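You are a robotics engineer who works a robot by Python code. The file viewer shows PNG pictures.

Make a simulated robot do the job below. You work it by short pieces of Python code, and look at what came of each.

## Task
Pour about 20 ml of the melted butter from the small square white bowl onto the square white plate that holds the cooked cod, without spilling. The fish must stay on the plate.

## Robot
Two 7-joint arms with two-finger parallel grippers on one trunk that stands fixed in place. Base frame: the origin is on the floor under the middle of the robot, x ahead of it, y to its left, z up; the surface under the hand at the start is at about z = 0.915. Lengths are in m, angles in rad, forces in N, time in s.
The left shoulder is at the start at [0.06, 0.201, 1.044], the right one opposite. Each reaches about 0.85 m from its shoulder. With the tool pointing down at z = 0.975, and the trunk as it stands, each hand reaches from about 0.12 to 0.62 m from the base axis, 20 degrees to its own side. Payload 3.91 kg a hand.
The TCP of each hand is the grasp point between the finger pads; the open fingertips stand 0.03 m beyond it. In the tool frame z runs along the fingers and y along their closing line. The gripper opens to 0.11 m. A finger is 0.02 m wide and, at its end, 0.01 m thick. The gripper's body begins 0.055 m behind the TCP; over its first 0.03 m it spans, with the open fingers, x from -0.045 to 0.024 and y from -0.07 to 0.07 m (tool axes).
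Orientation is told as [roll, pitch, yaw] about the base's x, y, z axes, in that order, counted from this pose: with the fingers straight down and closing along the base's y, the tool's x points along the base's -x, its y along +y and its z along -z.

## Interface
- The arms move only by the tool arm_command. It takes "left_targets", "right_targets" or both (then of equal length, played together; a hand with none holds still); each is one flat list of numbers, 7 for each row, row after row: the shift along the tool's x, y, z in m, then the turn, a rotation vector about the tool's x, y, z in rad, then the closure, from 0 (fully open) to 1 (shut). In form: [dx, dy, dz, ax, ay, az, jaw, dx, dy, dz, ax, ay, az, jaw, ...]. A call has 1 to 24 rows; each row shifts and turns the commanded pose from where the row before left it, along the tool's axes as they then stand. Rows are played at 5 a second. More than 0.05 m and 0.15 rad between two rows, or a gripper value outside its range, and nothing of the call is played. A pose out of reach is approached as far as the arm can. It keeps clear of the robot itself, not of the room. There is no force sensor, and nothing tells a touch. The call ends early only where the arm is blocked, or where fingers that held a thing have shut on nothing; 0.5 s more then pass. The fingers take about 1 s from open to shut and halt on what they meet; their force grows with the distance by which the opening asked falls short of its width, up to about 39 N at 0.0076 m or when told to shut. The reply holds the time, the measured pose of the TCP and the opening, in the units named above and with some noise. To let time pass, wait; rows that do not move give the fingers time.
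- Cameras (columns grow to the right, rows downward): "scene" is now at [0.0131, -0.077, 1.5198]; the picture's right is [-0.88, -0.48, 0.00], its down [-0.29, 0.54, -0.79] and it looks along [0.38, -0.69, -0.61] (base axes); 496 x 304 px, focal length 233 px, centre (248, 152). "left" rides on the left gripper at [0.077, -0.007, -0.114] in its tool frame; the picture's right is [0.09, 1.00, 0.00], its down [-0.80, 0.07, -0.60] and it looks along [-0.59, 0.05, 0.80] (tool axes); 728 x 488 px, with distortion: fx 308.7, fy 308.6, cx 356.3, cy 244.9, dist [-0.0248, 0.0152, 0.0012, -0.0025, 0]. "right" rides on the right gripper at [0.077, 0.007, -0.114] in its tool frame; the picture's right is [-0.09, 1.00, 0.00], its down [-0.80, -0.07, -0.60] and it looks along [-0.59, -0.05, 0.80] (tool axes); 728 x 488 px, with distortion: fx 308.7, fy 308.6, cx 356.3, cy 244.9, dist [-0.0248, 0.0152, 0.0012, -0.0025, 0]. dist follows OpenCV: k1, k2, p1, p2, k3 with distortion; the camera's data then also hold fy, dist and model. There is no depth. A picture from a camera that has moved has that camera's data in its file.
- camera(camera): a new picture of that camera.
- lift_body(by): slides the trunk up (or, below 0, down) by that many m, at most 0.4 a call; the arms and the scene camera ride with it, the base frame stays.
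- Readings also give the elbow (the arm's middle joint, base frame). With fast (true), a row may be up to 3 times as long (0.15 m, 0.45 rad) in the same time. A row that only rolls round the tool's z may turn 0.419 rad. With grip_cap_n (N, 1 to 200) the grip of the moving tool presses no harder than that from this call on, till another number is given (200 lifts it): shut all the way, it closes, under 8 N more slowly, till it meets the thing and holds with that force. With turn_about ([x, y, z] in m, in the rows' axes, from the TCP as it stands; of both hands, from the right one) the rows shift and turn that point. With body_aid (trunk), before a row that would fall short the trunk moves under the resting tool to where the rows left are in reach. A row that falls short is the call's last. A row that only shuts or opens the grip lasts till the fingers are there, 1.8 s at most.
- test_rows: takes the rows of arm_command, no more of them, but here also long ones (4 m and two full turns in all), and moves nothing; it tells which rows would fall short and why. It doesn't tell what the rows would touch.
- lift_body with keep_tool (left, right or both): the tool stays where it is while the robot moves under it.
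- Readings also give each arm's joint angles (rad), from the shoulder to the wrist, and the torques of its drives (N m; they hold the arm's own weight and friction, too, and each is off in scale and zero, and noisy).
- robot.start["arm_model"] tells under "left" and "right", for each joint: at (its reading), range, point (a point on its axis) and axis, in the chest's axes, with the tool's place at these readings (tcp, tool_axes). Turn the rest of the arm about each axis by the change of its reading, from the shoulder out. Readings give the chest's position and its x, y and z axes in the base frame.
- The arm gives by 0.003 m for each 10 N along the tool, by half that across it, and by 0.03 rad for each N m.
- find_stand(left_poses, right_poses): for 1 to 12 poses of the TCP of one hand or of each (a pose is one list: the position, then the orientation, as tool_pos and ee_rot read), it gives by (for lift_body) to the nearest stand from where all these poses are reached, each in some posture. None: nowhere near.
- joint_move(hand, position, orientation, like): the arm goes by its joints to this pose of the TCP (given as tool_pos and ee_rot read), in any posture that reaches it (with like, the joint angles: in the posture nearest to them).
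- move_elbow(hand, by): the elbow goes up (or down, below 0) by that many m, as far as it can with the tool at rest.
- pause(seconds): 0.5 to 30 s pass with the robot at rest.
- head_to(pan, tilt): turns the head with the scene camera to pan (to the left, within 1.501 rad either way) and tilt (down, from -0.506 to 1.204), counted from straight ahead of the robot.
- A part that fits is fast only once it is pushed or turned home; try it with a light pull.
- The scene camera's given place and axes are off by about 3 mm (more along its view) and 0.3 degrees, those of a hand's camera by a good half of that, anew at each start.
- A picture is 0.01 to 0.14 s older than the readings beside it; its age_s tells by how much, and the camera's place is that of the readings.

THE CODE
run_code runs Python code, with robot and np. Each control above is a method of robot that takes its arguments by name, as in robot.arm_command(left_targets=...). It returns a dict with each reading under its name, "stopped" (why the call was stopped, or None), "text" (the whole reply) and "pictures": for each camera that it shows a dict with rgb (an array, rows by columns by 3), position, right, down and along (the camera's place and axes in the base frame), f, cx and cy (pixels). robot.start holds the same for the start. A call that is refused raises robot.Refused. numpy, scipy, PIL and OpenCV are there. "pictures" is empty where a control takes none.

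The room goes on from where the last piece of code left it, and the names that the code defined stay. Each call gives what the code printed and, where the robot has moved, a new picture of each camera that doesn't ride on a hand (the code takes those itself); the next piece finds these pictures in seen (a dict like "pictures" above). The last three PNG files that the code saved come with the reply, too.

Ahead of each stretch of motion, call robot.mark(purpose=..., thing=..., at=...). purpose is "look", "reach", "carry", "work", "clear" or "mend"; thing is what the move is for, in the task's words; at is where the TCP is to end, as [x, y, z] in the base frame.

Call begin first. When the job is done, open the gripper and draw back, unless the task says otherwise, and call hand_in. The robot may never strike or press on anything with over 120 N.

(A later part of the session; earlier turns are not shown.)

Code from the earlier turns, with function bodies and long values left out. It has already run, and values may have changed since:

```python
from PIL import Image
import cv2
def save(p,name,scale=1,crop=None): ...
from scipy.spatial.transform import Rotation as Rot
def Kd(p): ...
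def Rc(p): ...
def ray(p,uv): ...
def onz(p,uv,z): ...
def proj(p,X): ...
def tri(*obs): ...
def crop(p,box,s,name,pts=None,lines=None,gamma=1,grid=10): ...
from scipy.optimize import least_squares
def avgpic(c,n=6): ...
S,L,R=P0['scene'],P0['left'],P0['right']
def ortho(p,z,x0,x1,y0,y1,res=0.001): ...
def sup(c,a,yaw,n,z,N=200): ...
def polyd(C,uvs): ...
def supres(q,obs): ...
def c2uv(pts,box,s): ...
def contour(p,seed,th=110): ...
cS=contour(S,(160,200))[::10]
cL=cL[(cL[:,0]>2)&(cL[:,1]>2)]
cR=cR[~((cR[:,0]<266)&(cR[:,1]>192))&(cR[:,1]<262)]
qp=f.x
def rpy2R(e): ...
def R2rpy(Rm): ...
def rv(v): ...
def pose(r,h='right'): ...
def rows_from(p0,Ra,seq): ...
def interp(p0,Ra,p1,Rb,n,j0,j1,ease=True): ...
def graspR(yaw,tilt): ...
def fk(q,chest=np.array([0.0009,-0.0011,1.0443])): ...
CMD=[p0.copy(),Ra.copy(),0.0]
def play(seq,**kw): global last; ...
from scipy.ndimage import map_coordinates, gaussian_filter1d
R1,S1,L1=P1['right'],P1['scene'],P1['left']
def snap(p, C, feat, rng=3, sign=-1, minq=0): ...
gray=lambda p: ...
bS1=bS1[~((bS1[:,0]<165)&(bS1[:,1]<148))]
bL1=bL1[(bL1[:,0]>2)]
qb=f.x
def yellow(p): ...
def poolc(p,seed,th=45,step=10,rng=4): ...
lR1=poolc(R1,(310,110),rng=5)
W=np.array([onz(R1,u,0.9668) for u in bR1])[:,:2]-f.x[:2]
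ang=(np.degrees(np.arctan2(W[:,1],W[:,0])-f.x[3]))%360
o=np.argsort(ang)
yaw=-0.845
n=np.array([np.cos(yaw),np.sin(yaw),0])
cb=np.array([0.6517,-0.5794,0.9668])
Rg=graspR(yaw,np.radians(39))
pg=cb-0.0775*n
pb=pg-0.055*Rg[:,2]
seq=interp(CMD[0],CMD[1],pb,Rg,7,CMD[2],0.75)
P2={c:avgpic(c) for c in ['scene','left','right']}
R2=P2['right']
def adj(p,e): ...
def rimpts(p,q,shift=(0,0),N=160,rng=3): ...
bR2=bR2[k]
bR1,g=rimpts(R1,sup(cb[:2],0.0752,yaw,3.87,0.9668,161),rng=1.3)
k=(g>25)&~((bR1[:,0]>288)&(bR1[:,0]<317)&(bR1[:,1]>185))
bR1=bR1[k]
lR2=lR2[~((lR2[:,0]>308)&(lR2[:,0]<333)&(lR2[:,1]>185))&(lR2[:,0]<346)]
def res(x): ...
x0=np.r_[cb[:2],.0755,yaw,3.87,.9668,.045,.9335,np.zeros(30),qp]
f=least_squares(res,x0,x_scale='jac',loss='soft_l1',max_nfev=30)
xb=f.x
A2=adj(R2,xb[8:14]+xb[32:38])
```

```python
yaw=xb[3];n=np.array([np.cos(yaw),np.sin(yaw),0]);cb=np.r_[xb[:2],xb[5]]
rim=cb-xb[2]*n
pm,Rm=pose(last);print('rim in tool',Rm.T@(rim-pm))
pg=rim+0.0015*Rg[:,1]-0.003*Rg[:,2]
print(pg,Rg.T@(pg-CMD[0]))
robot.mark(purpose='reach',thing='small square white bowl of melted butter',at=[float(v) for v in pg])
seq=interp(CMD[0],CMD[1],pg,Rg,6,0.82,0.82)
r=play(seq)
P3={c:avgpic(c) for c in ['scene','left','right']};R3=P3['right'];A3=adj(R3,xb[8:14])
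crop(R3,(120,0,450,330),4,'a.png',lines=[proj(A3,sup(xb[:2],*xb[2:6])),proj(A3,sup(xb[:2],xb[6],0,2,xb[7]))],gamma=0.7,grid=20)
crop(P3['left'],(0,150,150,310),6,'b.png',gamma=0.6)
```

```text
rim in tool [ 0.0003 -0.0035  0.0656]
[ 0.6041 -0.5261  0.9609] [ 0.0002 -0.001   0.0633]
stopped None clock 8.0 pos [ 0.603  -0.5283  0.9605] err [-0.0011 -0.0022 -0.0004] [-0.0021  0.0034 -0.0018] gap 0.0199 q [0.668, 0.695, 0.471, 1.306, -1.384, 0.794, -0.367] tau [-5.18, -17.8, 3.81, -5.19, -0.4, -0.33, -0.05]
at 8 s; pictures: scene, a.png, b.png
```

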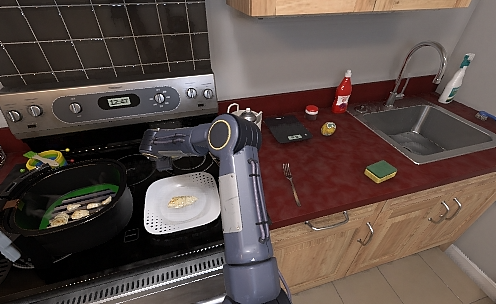

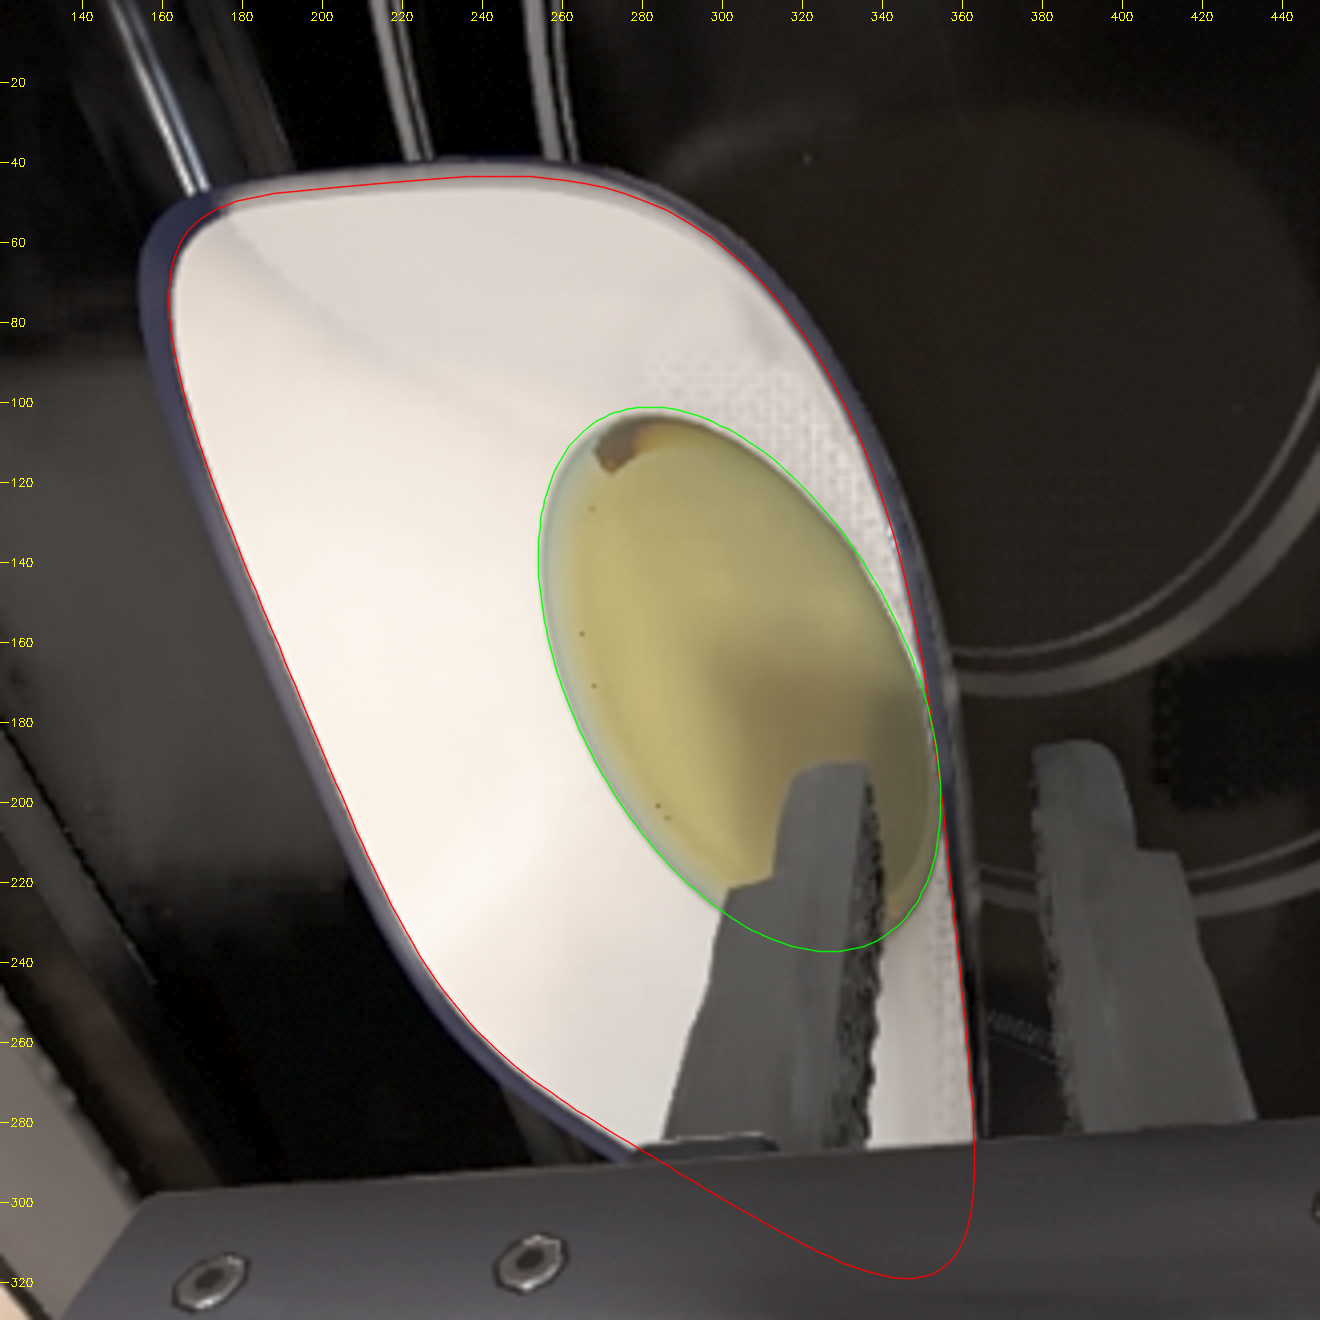

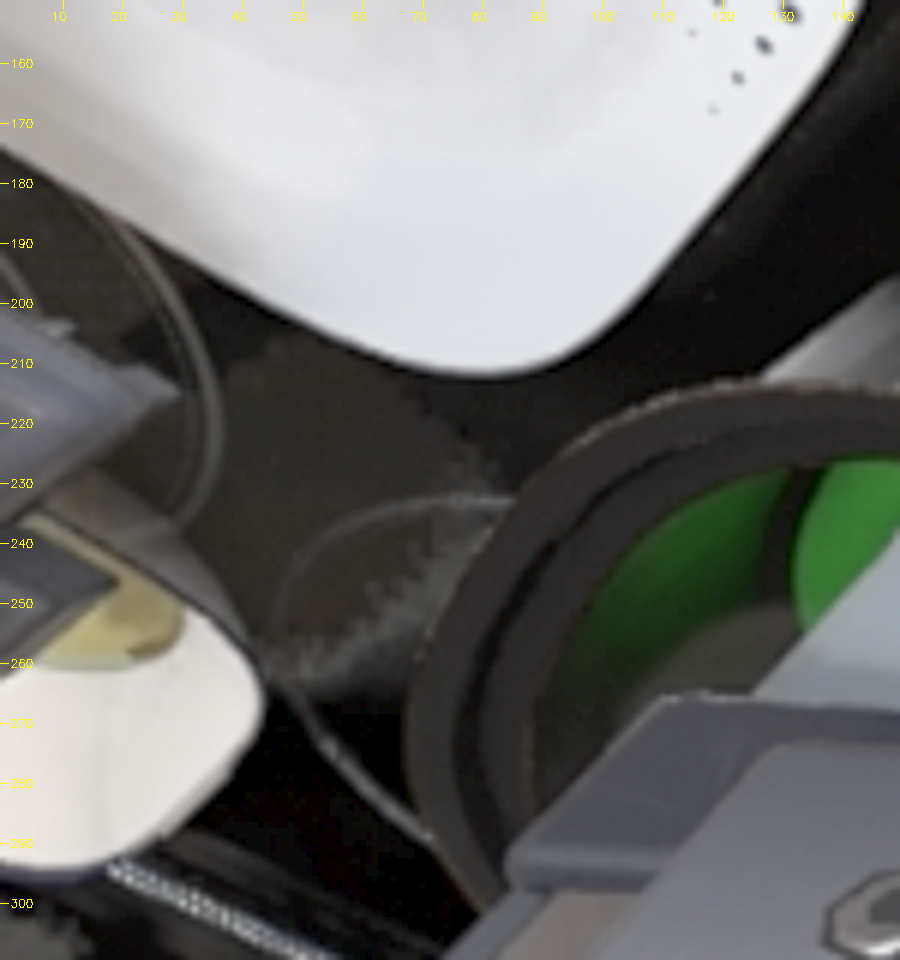

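```python
r3=last
robot.mark(purpose='reach',thing='small square white bowl of melted butter',at=[float(v) for v in pg])
r=play([(CMD[0],CMD[1],1.0)]); r4=last
P4={c:avgpic(c) for c in ['left','right']};R4=P4['right']
crop(R4,(120,0,450,330),4,'a.png',lines=[proj(A3,sup(xb[:2],*xb[2:6])),proj(A3,sup(xb[:2],xb[6],0,2,xb[7]))],gamma=0.7,grid=20)
crop(P4['left'],(0,150,150,310),6,'b.png',gamma=0.6)
```

```text
stopped None clock 8.8 pos [ 0.6034 -0.5285  0.9602] err [-0.0007 -0.0024 -0.0007] [0.0018 0.011  0.0002] gap 0.0018 q [0.67, 0.698, 0.475, 1.299, -1.372, 0.799, -0.38] tau [-5.39, -18.78, 4.63, -6.7, -0.64, -0.29, -0.06]
at 9 s; pictures: scene, a.png, b.png
```

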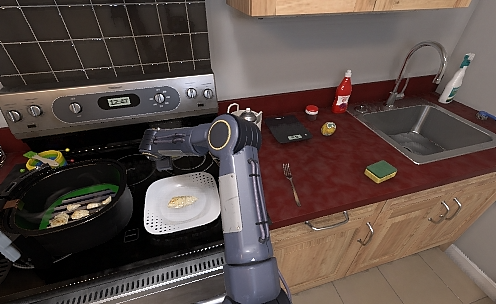

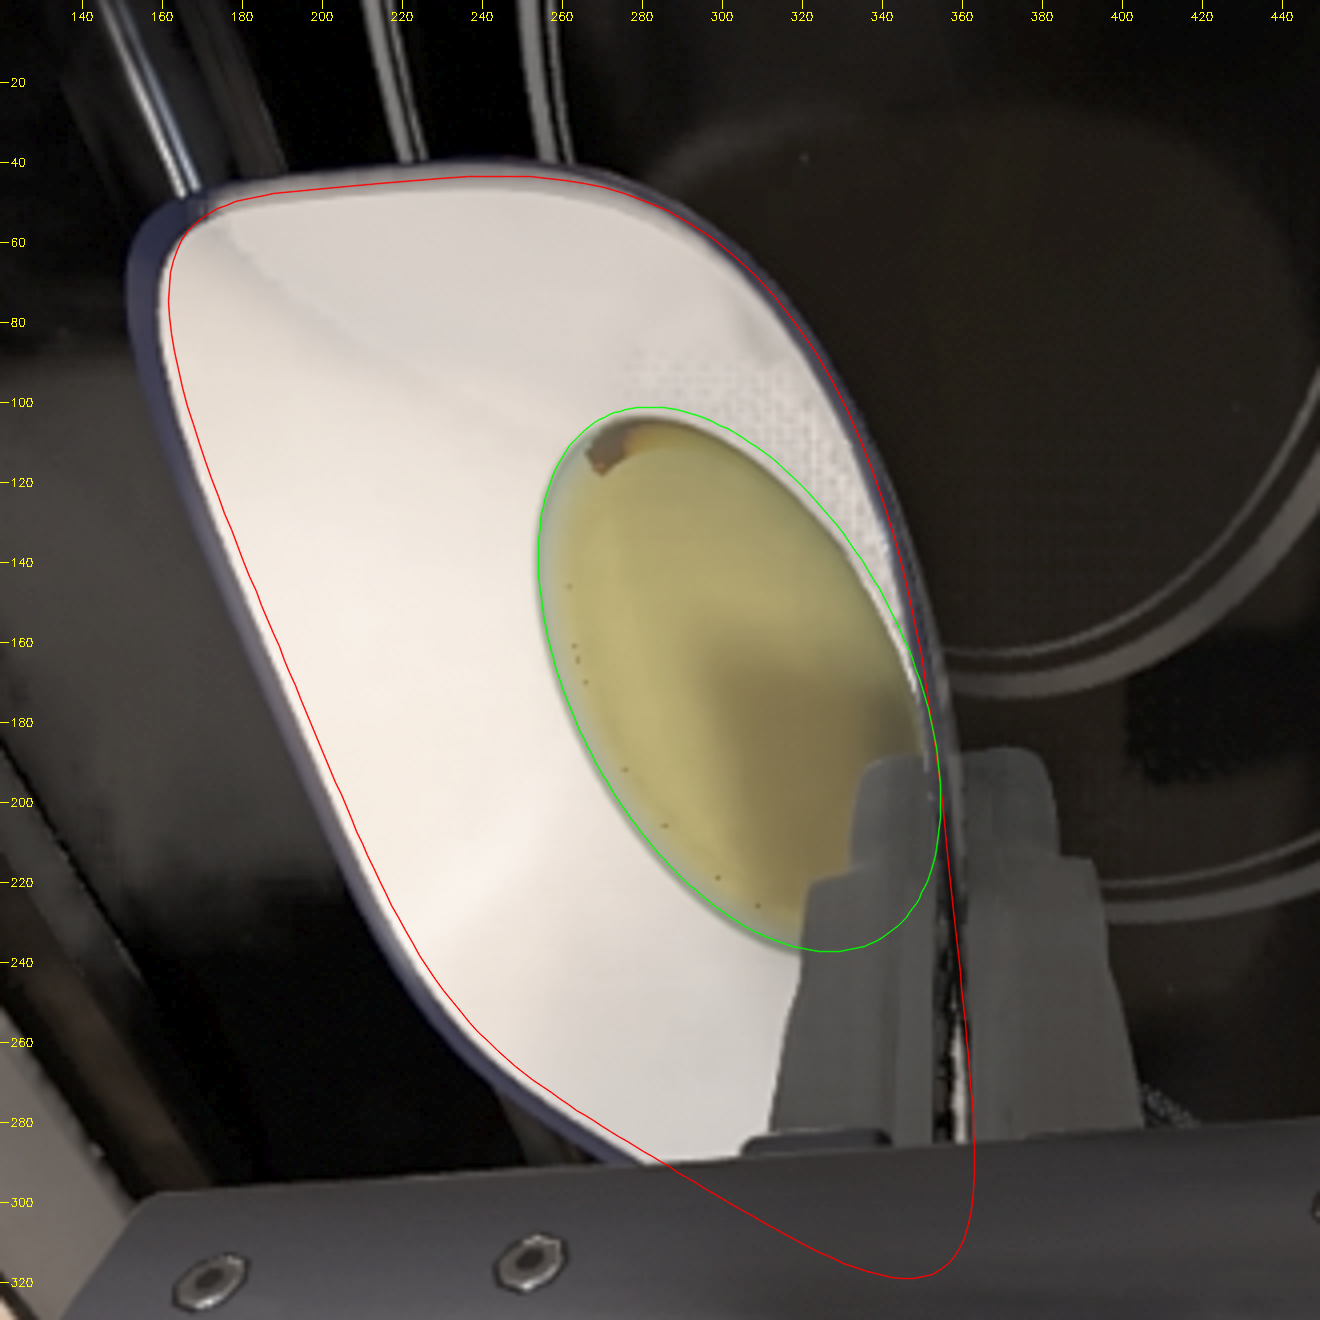

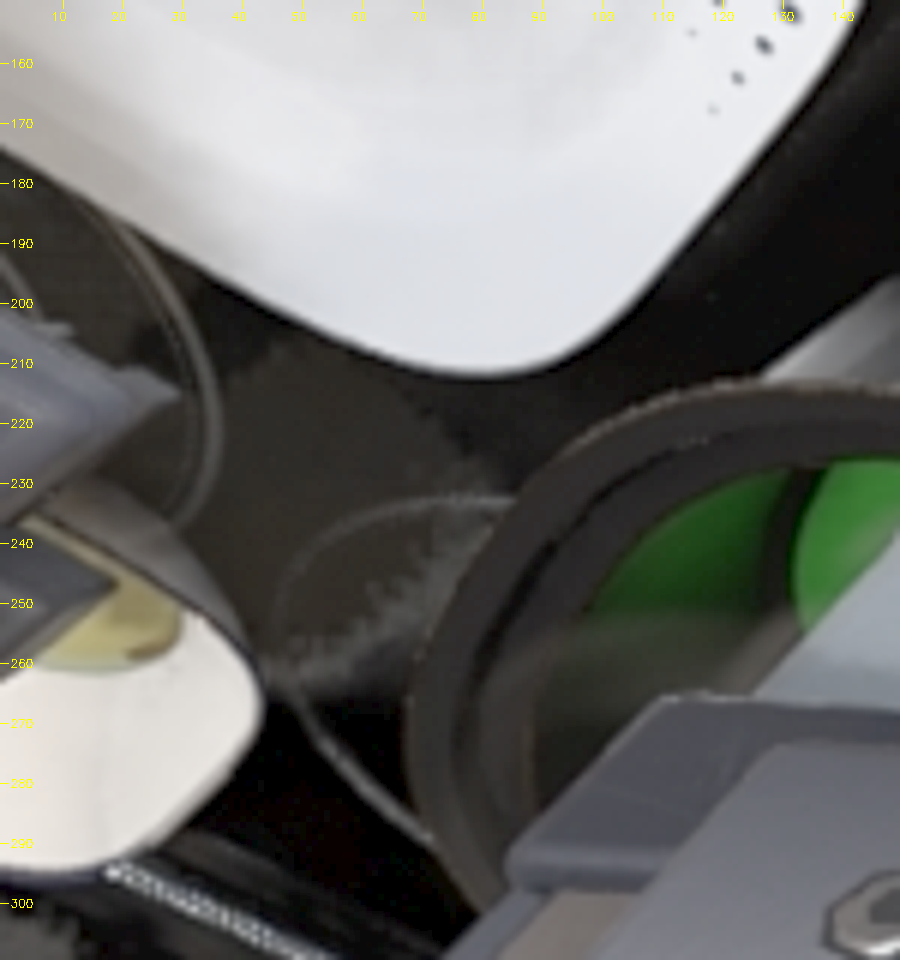

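```python
GR=[CMD[0].copy(),CMD[1].copy()]
pl=CMD[0]+np.array([-0.008,0.008,0.055])
robot.mark(purpose='carry',thing='small square white bowl of melted butter',at=[float(v) for v in pl])
r=play(interp(CMD[0],CMD[1],pl,Rg,6,1,1)); r5=last
P5={c:avgpic(c) for c in ['left','right','scene']};R5=P5['right']
crop(R5,(120,0,450,330),4,'a.png',lines=[proj(A3,sup(xb[:2],*xb[2:6])),proj(A3,sup(xb[:2],xb[6],0,2,xb[7]))],gamma=0.7,grid=20)
crop(P5['left'],(0,180,150,340),6,'b.png',gamma=0.6)
```

```text
stopped None clock 10.5 pos [ 0.5953 -0.5205  1.0136] err [-0.0008 -0.0024 -0.0023] [-0.0027  0.0056 -0.0018] gap 0.0018 q [0.679, 0.604, 0.543, 1.307, -1.306, 0.881, -0.45] tau [-5.45, -19.01, 4.34, -6.57, -0.84, -0.6, 0.06]
at 10 s; pictures: scene, a.png, b.png
```

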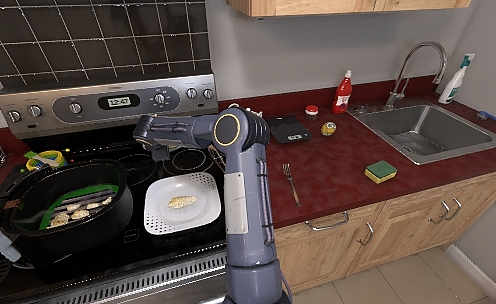

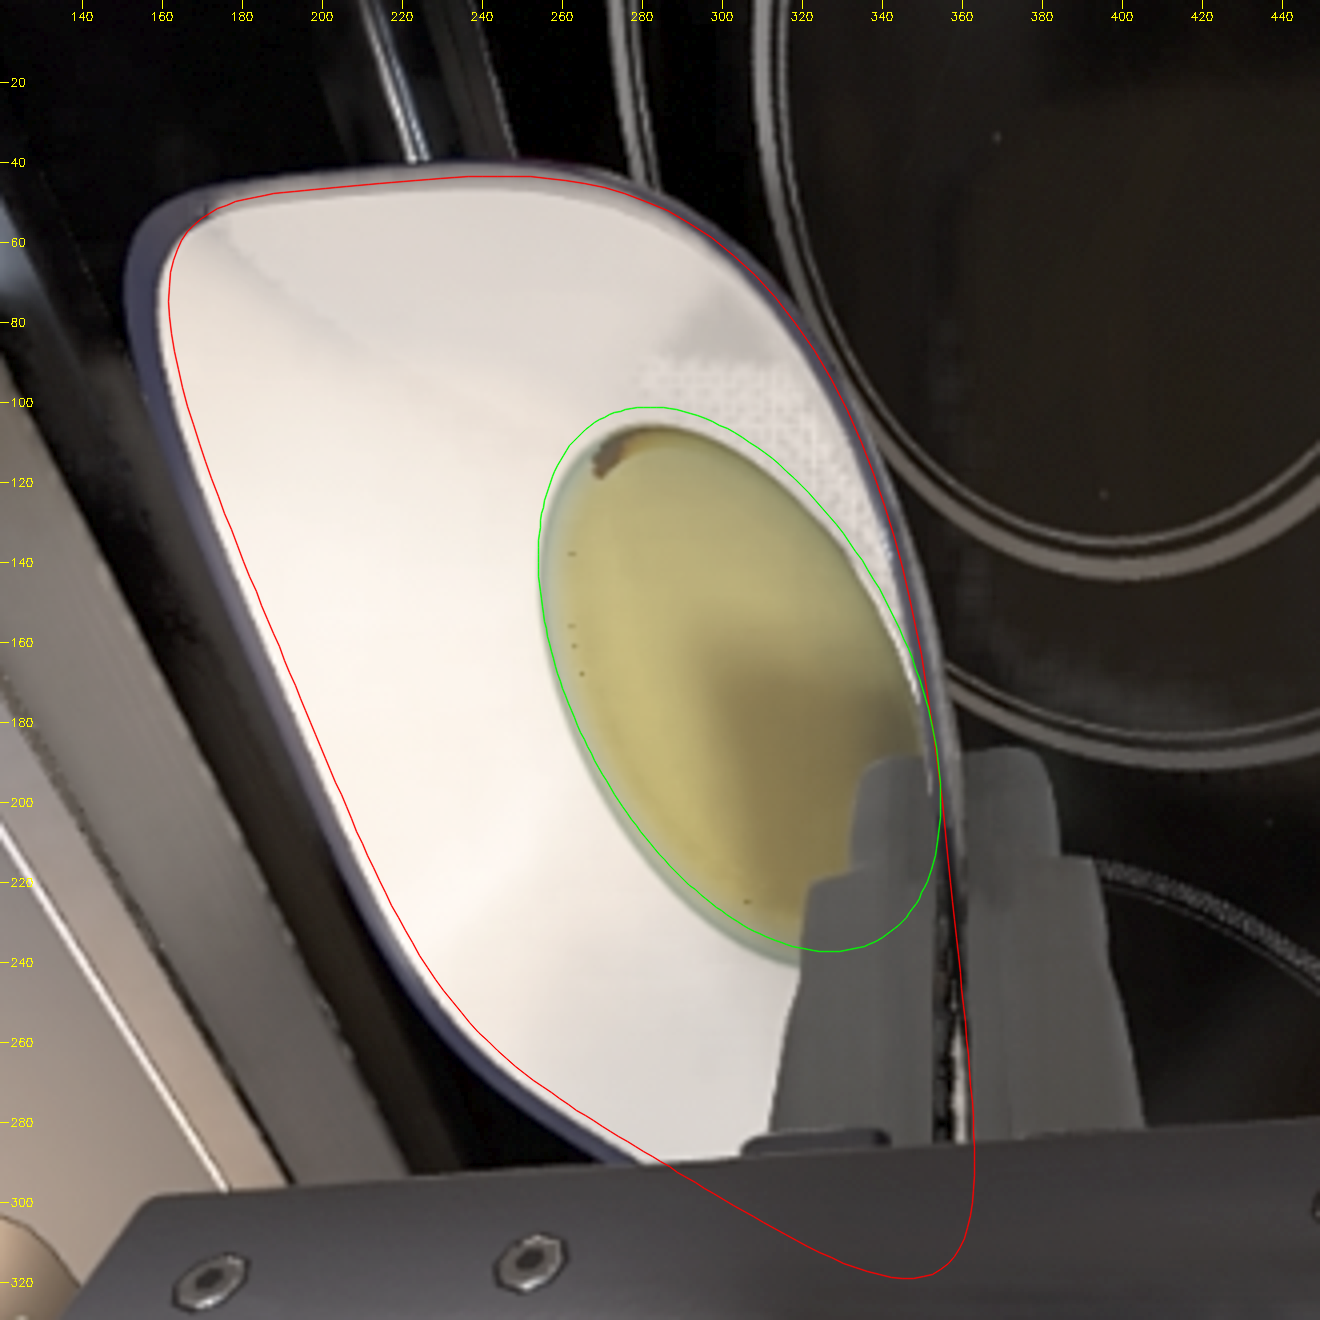

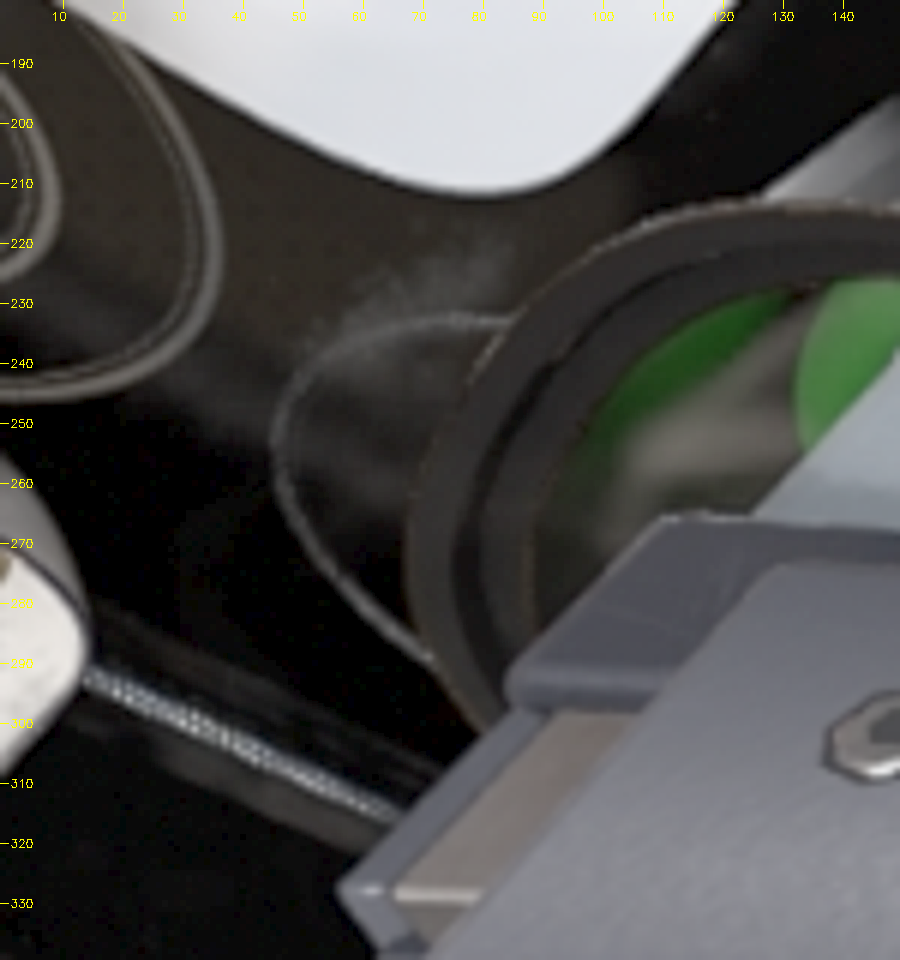

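```python
def inpoly(P,poly): return np.array([cv2.pointPolygonTest(np.array(poly,np.float32),(float(u),float(v)),False)>=0 for u,v in P])
def rimfit_pts(p,C,rng=2.5):
    b,g=snap(p,C,gray(p),rng); return b,g
b,g=rimpts(A3,sup(xb[:2],*xb[2:6],161),(0.3,1),rng=3)
k=(g>12)&(b[:,1]<282)&~((b[:,0]>348)&(b[:,1]>150));bR3=b[k]
lR3=poolc(R3,(290,160),rng=6);lR3=lR3[~((lR3[:,0]>298)&(lR3[:,1]>175))]
def res(x):
    c=x[:2];a,yw,nn,zr,rl,zl=x[2:8];eR=x[8:14];eL=x[14:20];eS=x[20:26];e1=x[26:32];e2=x[32:38];e3=x[44:50]
    A1,A2,A3,A0,AL,AS=adj(R1,eR+e1),adj(R2,eR+e2),adj(R3,eR+e3),adj(R,eR),adj(L1,eL),adj(S1,eS)
    r=[supres([*c,a,yw,nn,zr],[(A1,bR1),(A2,bR2),(A3,bR3)])/1.0,supres([*c,a,yw,nn,zr],[(AL,bL1),(AS,bS1)])/2,
       supres([*c,rl,yw,2,zl],[(A1,lR1),(A2,lR2),(A3,lR3)])/1.0,supres(x[38:44],[(adj(S,eS),cS[::2]),(adj(L,eL),cL[::2]),(A0,cR[::2])])/2]
    s=np.array([.0018]*3+[.003]*3);s2=np.array([.0007]*3+[.003]*3)
    return np.concatenate(r+[eR/s,eL/s,eS/s/1.7,e1/s2,e2/s2,e3/s2])
f=least_squares(res,np.r_[xb[:44],np.zeros(6)],x_scale='jac',loss='soft_l1',max_nfev=30);xb=f.x
print(xb[:8]);print(np.r_[xb[8:38],xb[44:]].reshape(-1,6));print(xb[38:44])
print('sd',np.sqrt(np.diag(np.linalg.inv(f.jac.T@f.jac)))[:8])
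eR,eL,eS=xb[8:14],xb[14:20],xb[20:26]
A3=adj(R3,eR+xb[44:]);A1=adj(R1,eR+xb[26:32]);A0=adj(R,eR);AL=adj(L,eL);A2=adj(R2,eR+xb[32:38])
crop(R3,(120,0,450,330),4,'a.png',lines=[proj(A3,sup(xb[:2],*xb[2:6])),proj(A3,sup(xb[:2],xb[6],0,2,xb[7]))],pts=np.r_[bR3,lR3],gamma=0.7,grid=20)
print('logo',tri((A0,(409.3,205.5)),(AL,(180,160.3)),(A1,(677.5,268.5))))
print('speck',tri((A2,(404.3,78.2)),(A3,(321.3,39)),(adj(R5,eR),(368.8,33.8))))
print('fish',tri((A0,(327,199)),(AL,(57,135)),(A1,(632,134))))
print('fish',tri((A0,(303.3,187.3)),(AL,(25,115.8))))
Image.fromarray(np.hstack([ortho(p,0.925,0.29,0.59,-0.57,-0.27,0.0005) for p in (A0,A1,AL)])).save('b.png')
```

```text
[ 0.6582 -0.5866  0.0781 -0.8396  3.9996  0.9593  0.047   0.9243]
[[-0.002  -0.0006 -0.003   0.0034  0.0013  0.0019]
 [ 0.0001  0.0002  0.0017  0.      0.0028 -0.0002]
 [ 0.0008  0.0005  0.0001 -0.0015  0.0016 -0.0013]
 [-0.0015 -0.0003  0.0001 -0.0007  0.0012  0.0006]
 [ 0.0002  0.0003 -0.0001 -0.0014  0.0007 -0.0005]
 [ 0.0001  0.0001 -0.0001  0.0039 -0.0014  0.0012]]
[ 0.4384 -0.4164  0.1158 -0.7926  4.1934  0.9378]
sd [0.0027 0.0016 0.0005 0.0046 0.0378 0.0028 0.0003 0.0029]
logo (array([ 0.4907, -0.2534,  0.9166]), [np.float64(0.00010597883161640572), np.float64(0.00017184963776557908), np.float64(0.00011721879492761786)])
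speck (array([ 0.4776, -0.505 ,  1.0865]), [np.float64(0.010660851099492632), np.float64(0.009995833951005114), np.float64(0.020187554511112274)])
fish (array([ 0.4574, -0.3892,  0.9407]), [np.float64(0.003994526968478909), np.float64(0.001447357103240977), np.float64(0.002968191030559768)])
fish (array([ 0.4389, -0.4284,  0.9276]), [np.float64(0.003238744161746758), np.float64(0.003238744161746857)])
at 10 s; pictures: a.png, b.png
```

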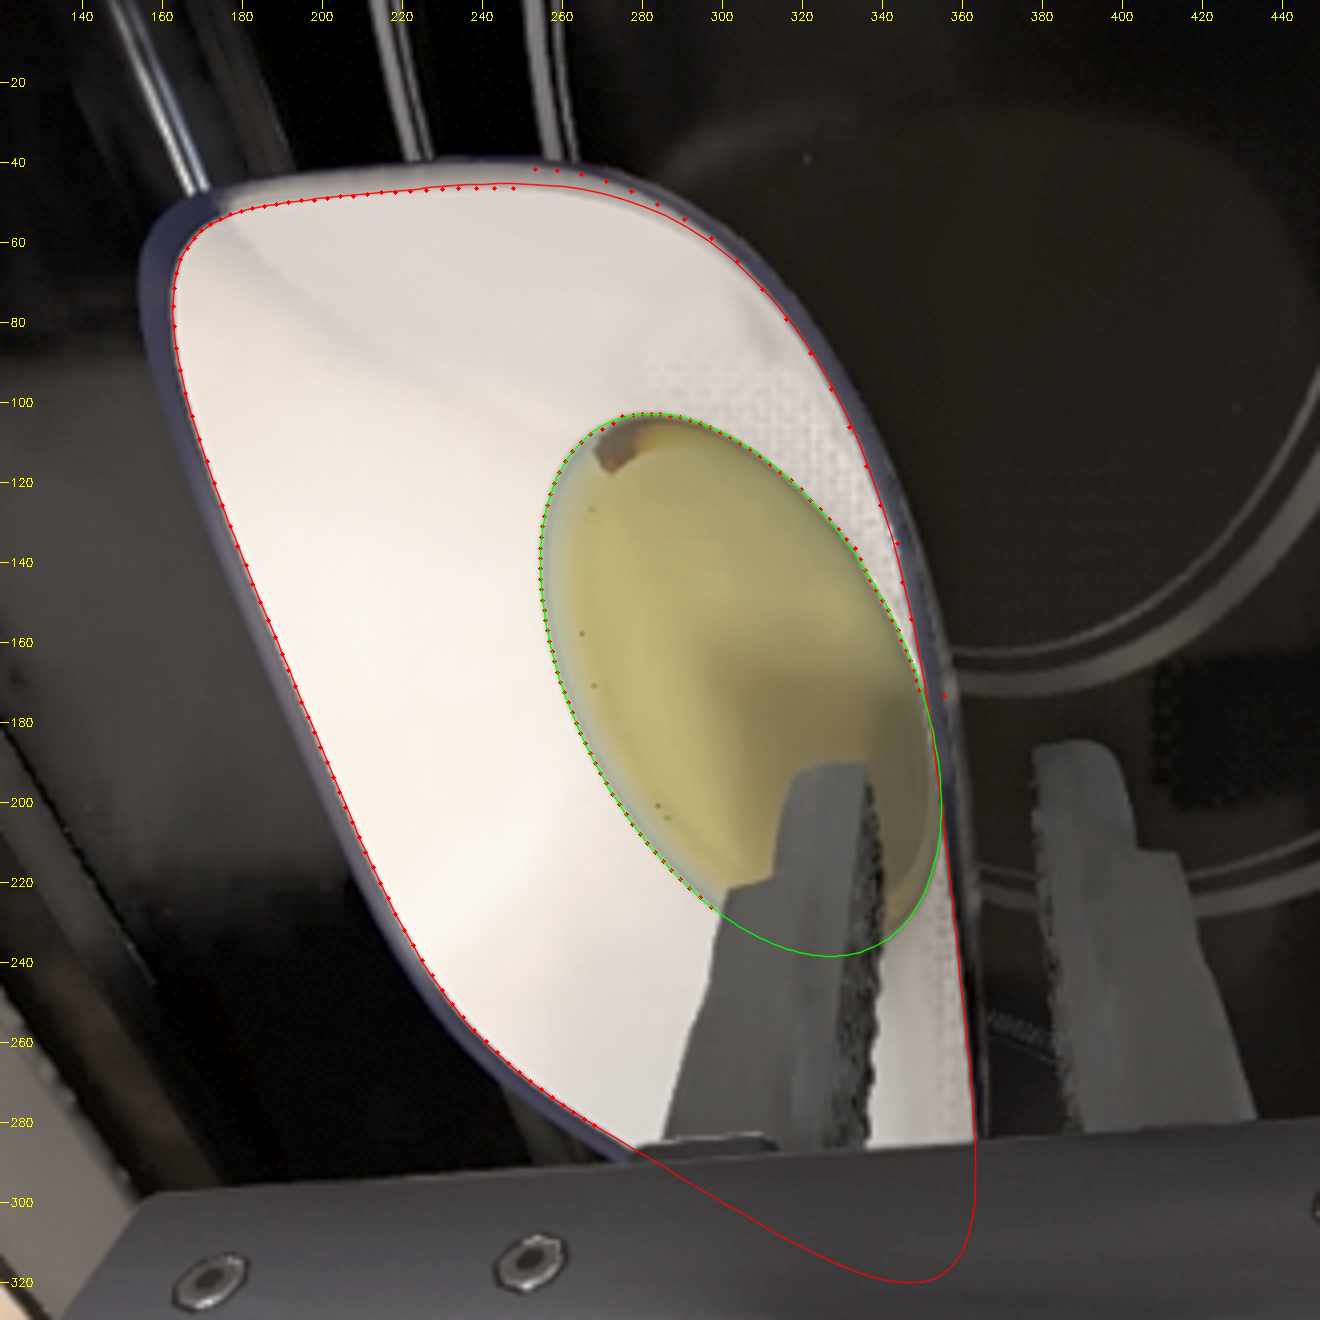

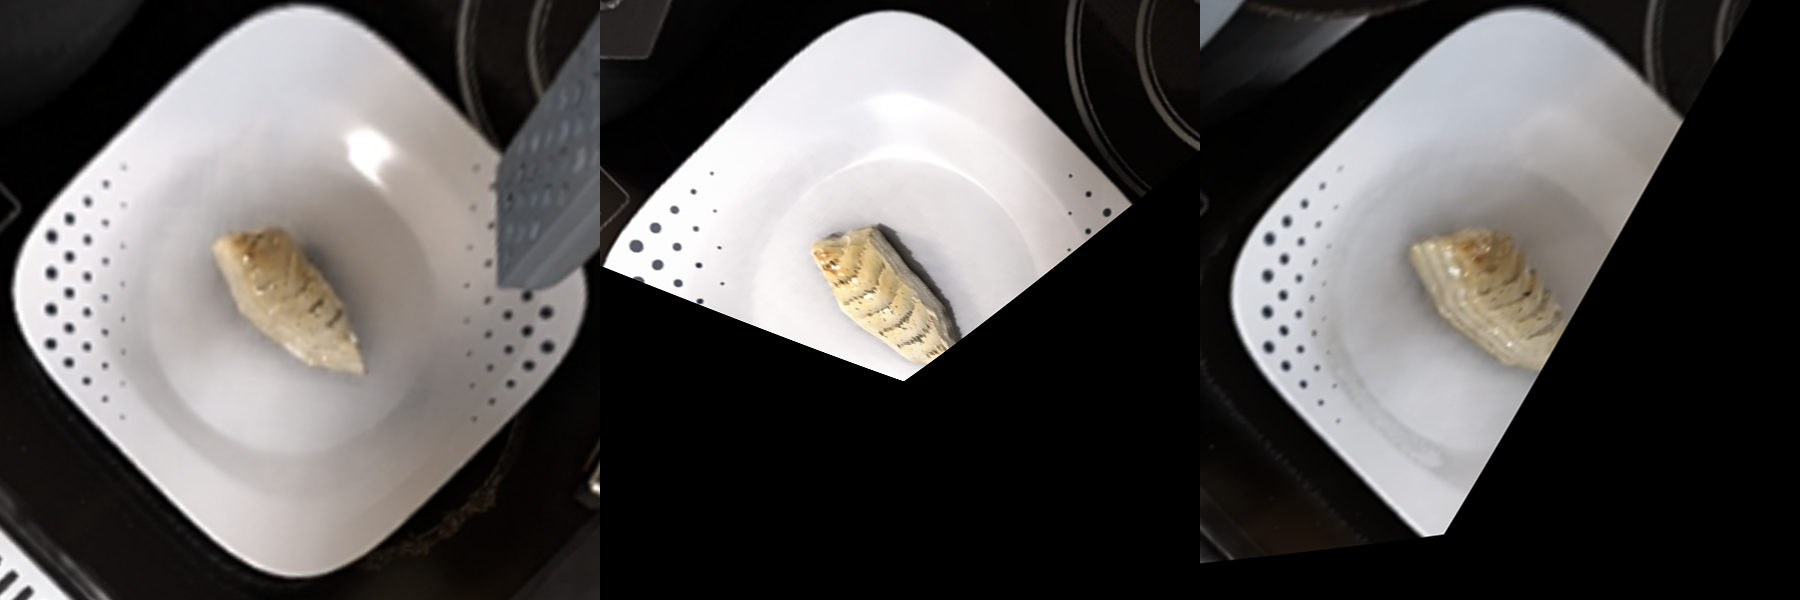

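```python
AS=adj(S1,eS)
def orth2(p,z,box,res,gamma=0.5,curves=()):
    x0,x1,y0,y1=box;a=ortho(p,z,*box,res);a=np.ascontiguousarray((255*(a/255.)**gamma).astype(np.uint8))
    for x in np.arange(np.ceil(x0*20)/20,x1,0.05):
        v=int((x1-x)/res);cv2.line(a,(0,v),(a.shape[1],v),(90,90,0),1);cv2.putText(a,'%.2f'%x,(2,v-2),0,0.4,(255,255,0),1)
    for y in np.arange(np.ceil(y0*20)/20,y1,0.05):
        u=int((y1-y)/res);cv2.line(a,(u,0),(u,a.shape[0]),(90,90,0),1);cv2.putText(a,'%.2f'%y,(u+2,12),0,0.4,(255,255,0),1)
    for C in curves: cv2.polylines(a,[np.c_[(y1-C[:,1])/res,(x1-C[:,0])/res].astype(np.int32)],False,(255,0,0),1)
    return a
box=(0.4,0.85,-0.5,-0.1)
Image.fromarray(np.vstack([np.hstack([orth2(p,z,box,0.0008) for p in (A0,AL,AS)]) for z in (0.917,1.05)])).save('a.png')
```

```text
at 10 s; pictures: a.png
```

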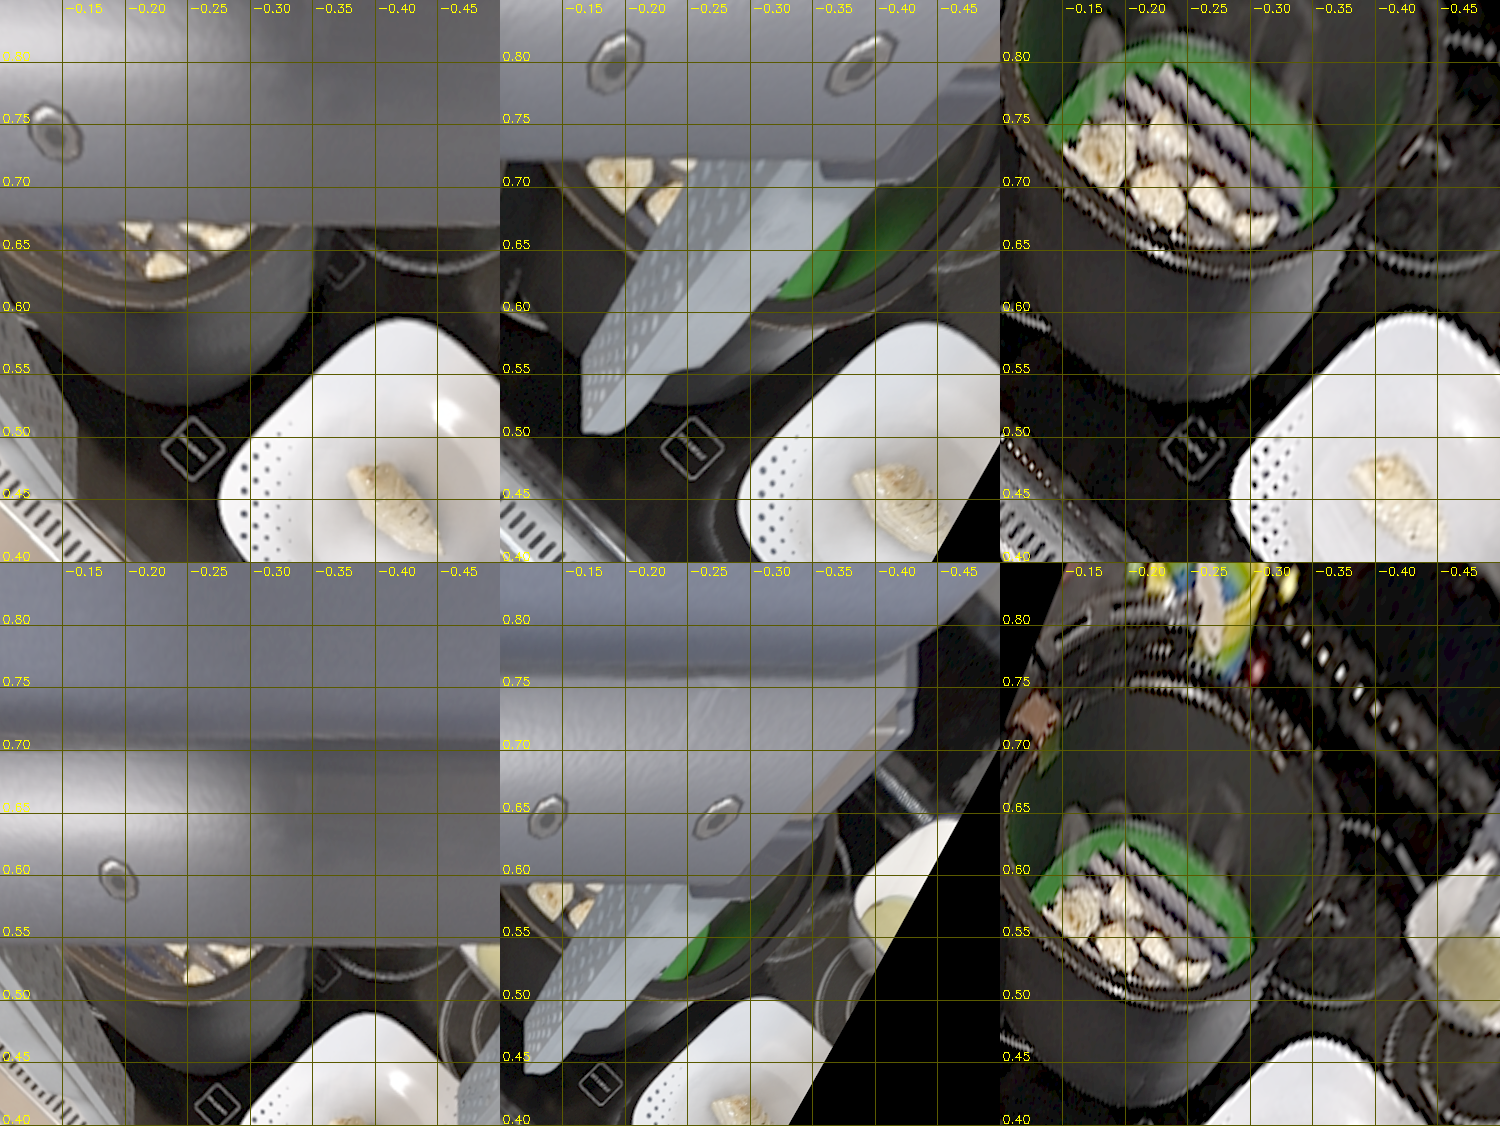

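```python
aB,nB=xb[2],xb[4]
RIM=sup((0,0),aB,0,nB,0,401)
# bowl pose in the (calibrated) right camera frame
def campose(p): return np.array(p['position']),Rc(p)
o3,M3=campose(A3); Rb3=rv([0,0,xb[3]]); cb=np.r_[xb[:2],xb[5]]
tC0=M3.T@(cb-o3); RC0=M3.T@Rb3
CAM=dict(R3);CAM.update(position=np.zeros(3),right=[1,0,0],down=[0,1,0],along=[0,0,1])
def rimobs(p,tC,RC,rng=3):
    b,g=snap(p,proj(CAM,RIM[:-1:2]@RC.T+tC),gray(p),rng)
    k=(g>12)&(b[:,1]<282)&~((b[:,0]>335)&(b[:,1]>120))&~((b[:,1]<58)&(b[:,0]>235)&(b[:,0]<300))
    return b[k]
def fitbowl(p,tC,RC,rng=3):
    b=rimobs(p,tC,RC,rng); g=np.array([-aB,0,0])
    def T(e):
        Rn=RC@rv(e[3:]); return tC+RC@(g+e[:3])-Rn@g,Rn
    def rs(e):
        t,Rn=T(e); return np.r_[polyd(proj(CAM,RIM@Rn.T+t),b),e[:3]/0.0005,e[3:]/0.02]
    f=least_squares(rs,np.zeros(6),x_scale=[.001]*3+[.01]*3,loss='soft_l1')
    return *T(f.x),f.x,np.std(f.fun[:-6])
print(fitbowl(R3,tC0,RC0)[2:])
t,Rn,e,s=fitbowl(R5,tC0,RC0,4);print(e,s);tC,RC=t,Rn
print(fitbowl(R4,tC,RC)[2:])
def bowlworld(p):
    o,M=campose(adj(p,eR));return o+M@tC,M@RC
c5,Rb5=bowlworld(R5);print(c5,Rot.from_matrix(Rb5).as_euler('xyz'))
pm,Rm=pose(r5)
tT=Rm.T@(c5-pm);RT=Rm.T@Rb5   # bowl in tool frame
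print(tT)
dB=np.array([1,-1,0])/np.sqrt(2);LIP=dB*0.095
def toolpose(lipw,yw,th):
    Rb=rv([0,0,yw])@rv(np.cross([0,0,1],dB)*np.radians(th)); c=np.array(lipw)-Rb@LIP
    Rt=Rb@RT.T; return c-Rt@tT,Rt
def lipof(p,Rt):
    Rb=Rt@RT;return p+Rt@tT+Rb@LIP,Rb
basket=np.array([(0.54,-0.135),(0.505,-0.19),(0.495,-0.23),(0.50,-0.27),(0.52,-0.305),(0.55,-0.335),(0.60,-0.362),(0.65,-0.372),(0.70,-0.35),(0.76,-0.28)])
def clear(p,Rt):
    X=(RIM*1.045)@(Rt@RT).T+p+Rt@tT
    G=np.array([[x,y,z] for x in(-0.07,0.03) for y in(-.07,0,.07) for z in(-.055,-.12)])@Rt.T+p
    return np.abs(polyd(basket,X[:,:2])).min(),np.abs(polyd(basket,G[:,:2])).min(),(sup((0,0),0.044,0,2,-0.044)@(Rt@RT).T+p+Rt@tT)[:,2].min(),G[:,2].min()
YW=xb[3]+np.radians(22);LW=np.array([0.447,-0.461,1.003])
p1,Rt1=toolpose(LW,YW,11)
def curve(p0,Ra,p1,Rb,bulge,N,jaw=1):
    seq=interp(p0,Ra,p1,Rb,N,jaw,jaw);out=[]
    for i,(p,Rr,j) in enumerate(seq):
        s=0.5-0.5*np.cos(np.pi*(i+1)/N);out.append((p+4*s*(1-s)*np.array(bulge),Rr,j))
    return out
m=np.array([0.745,0.667,0])
seq=curve(CMD[0],CMD[1],p1,Rt1,-0.022*m+[0,0,0.006],17)
for s in seq:print(s[0],np.round(clear(*s[:2]),3))
seq2=[(*toolpose(LW+[0,0,dz],YW,th),1) for th,dz in[(18,-.007),(25,-.014),(32,-.02),(40,-.022)]]
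for s in seq2:print(s[0],np.round(clear(*s[:2]),3))
print(robot.test_rows(right_targets=rows_from(CMD[0],CMD[1],seq+seq2))['text'])
```

```text
(array([ 0.0001,  0.0001,  0.    , -0.0003,  0.0004, -0.0008]), np.float64(0.18811727432318584))
[ 0.0006  0.0001  0.0004 -0.0013 -0.0099 -0.0006] 0.23914789014748006
(array([ 0.0002,  0.0001,  0.    ,  0.0006,  0.0014, -0.0007]), np.float64(0.18759514040010528))
[ 0.6499 -0.5788  1.0164] [ 0.0009 -0.0106 -0.8339]
[-0.0023 -0.0639  0.048 ]
[ 0.5934 -0.517   1.0163] [0.106 0.03  0.974 1.015]
[ 0.5854 -0.5139  1.0172] [0.103 0.032 0.975 1.016]
[ 0.5727 -0.5088  1.0186] [0.098 0.035 0.976 1.018]
[ 0.5558 -0.5014  1.0205] [0.093 0.043 0.977 1.021]
[ 0.5357 -0.4919  1.0225] [0.086 0.054 0.977 1.024]
[ 0.5133 -0.4803  1.0246] [0.078 0.063 0.978 1.027]
[ 0.4896 -0.4667  1.0265] [0.072 0.072 0.978 1.029]
[ 0.4657 -0.4515  1.0282] [0.069 0.078 0.978 1.032]
[ 0.4425 -0.435   1.0295] [0.064 0.08  0.977 1.034]
[ 0.4208 -0.4178  1.0304] [0.058 0.082 0.976 1.036]
[ 0.4012 -0.4006  1.0308] [0.052 0.084 0.975 1.037]
[ 0.3842 -0.3842  1.0309] [0.044 0.089 0.974 1.038]
[ 0.37   -0.3693  1.0308] [0.039 0.094 0.973 1.038]
[ 0.359  -0.3568  1.0305] [0.036 0.098 0.971 1.038]
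[ 0.351  -0.3473  1.0302] [0.033 0.101 0.97  1.038]
[ 0.3463 -0.3414  1.0299] [0.031 0.103 0.97  1.038]
[ 0.3447 -0.3393  1.0299] [0.03  0.104 0.97  1.038]
[ 0.3461 -0.3435  1.0407] [0.032 0.105 0.97  1.054]
[ 0.3482 -0.3496  1.0509] [0.034 0.108 0.971 1.069]
[ 0.351  -0.3578  1.0612] [0.037 0.112 0.973 1.084]
[ 0.3549 -0.3692  1.0764] [0.041 0.118 0.98  1.104]
every row is in reach
at 10 s; pictures: scene
```

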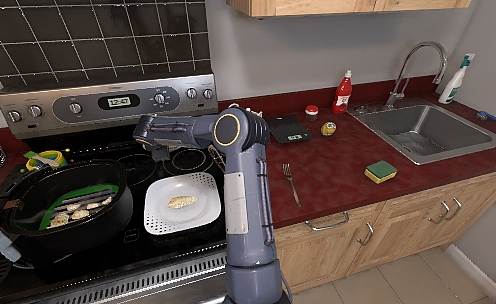

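```python
seq=curve(CMD[0],CMD[1],p1,Rt1,-0.022*m+[0,0,0.006],18)
robot.mark(purpose='carry',thing='small square white bowl of melted butter',at=[float(v) for v in p1])
play(seq+[seq[-1]]*3)
OBS=[]
def look(n=5,show=True):
    P={c:avgpic(c,n if c=='right' else 2) for c in ['scene','left','right']};P['r']=last;OBS.append(P);p=P['right']
    t,Rn,e,s=fitbowl(p,tC,RC);c,Rb=bowlworld(p)
    print('slip',e,s,'tilt',np.degrees(np.arccos(Rb[2,2])),'dir',np.degrees(np.arctan2(-Rb[2,1],-Rb[2,0])),'lip',c+Rb@LIP)
    if show:
        crop(p,(120,0,420,300),4,'a.png',grid=20);save(p,'b.png',1.5);crop(P['left'],(0,0,300,300),3,'c.png',grid=20,gamma=0.7)
    return P
P=look()
```

```text
stopped None clock 14.8 pos [ 0.3441 -0.3399  1.0304] err [-0.0006 -0.0006  0.0005] [-0.0036  0.001  -0.0002] gap 0.0018 q [0.812, -0.325, 0.438, 2.3, -0.213, 0.471, -1.346] tau [-1.46, -4.76, 1.31, -7.54, 0.07, -1.07, -0.05]
slip [ 0.0007  0.0001 -0.0004  0.0025 -0.0041 -0.0007] 1.1042663507483013 tilt 10.85559472548162 dir -43.64708296437989 lip [ 0.4462 -0.4618  1.0004]
at 15 s; pictures: scene, a.png, b.png, c.png
```

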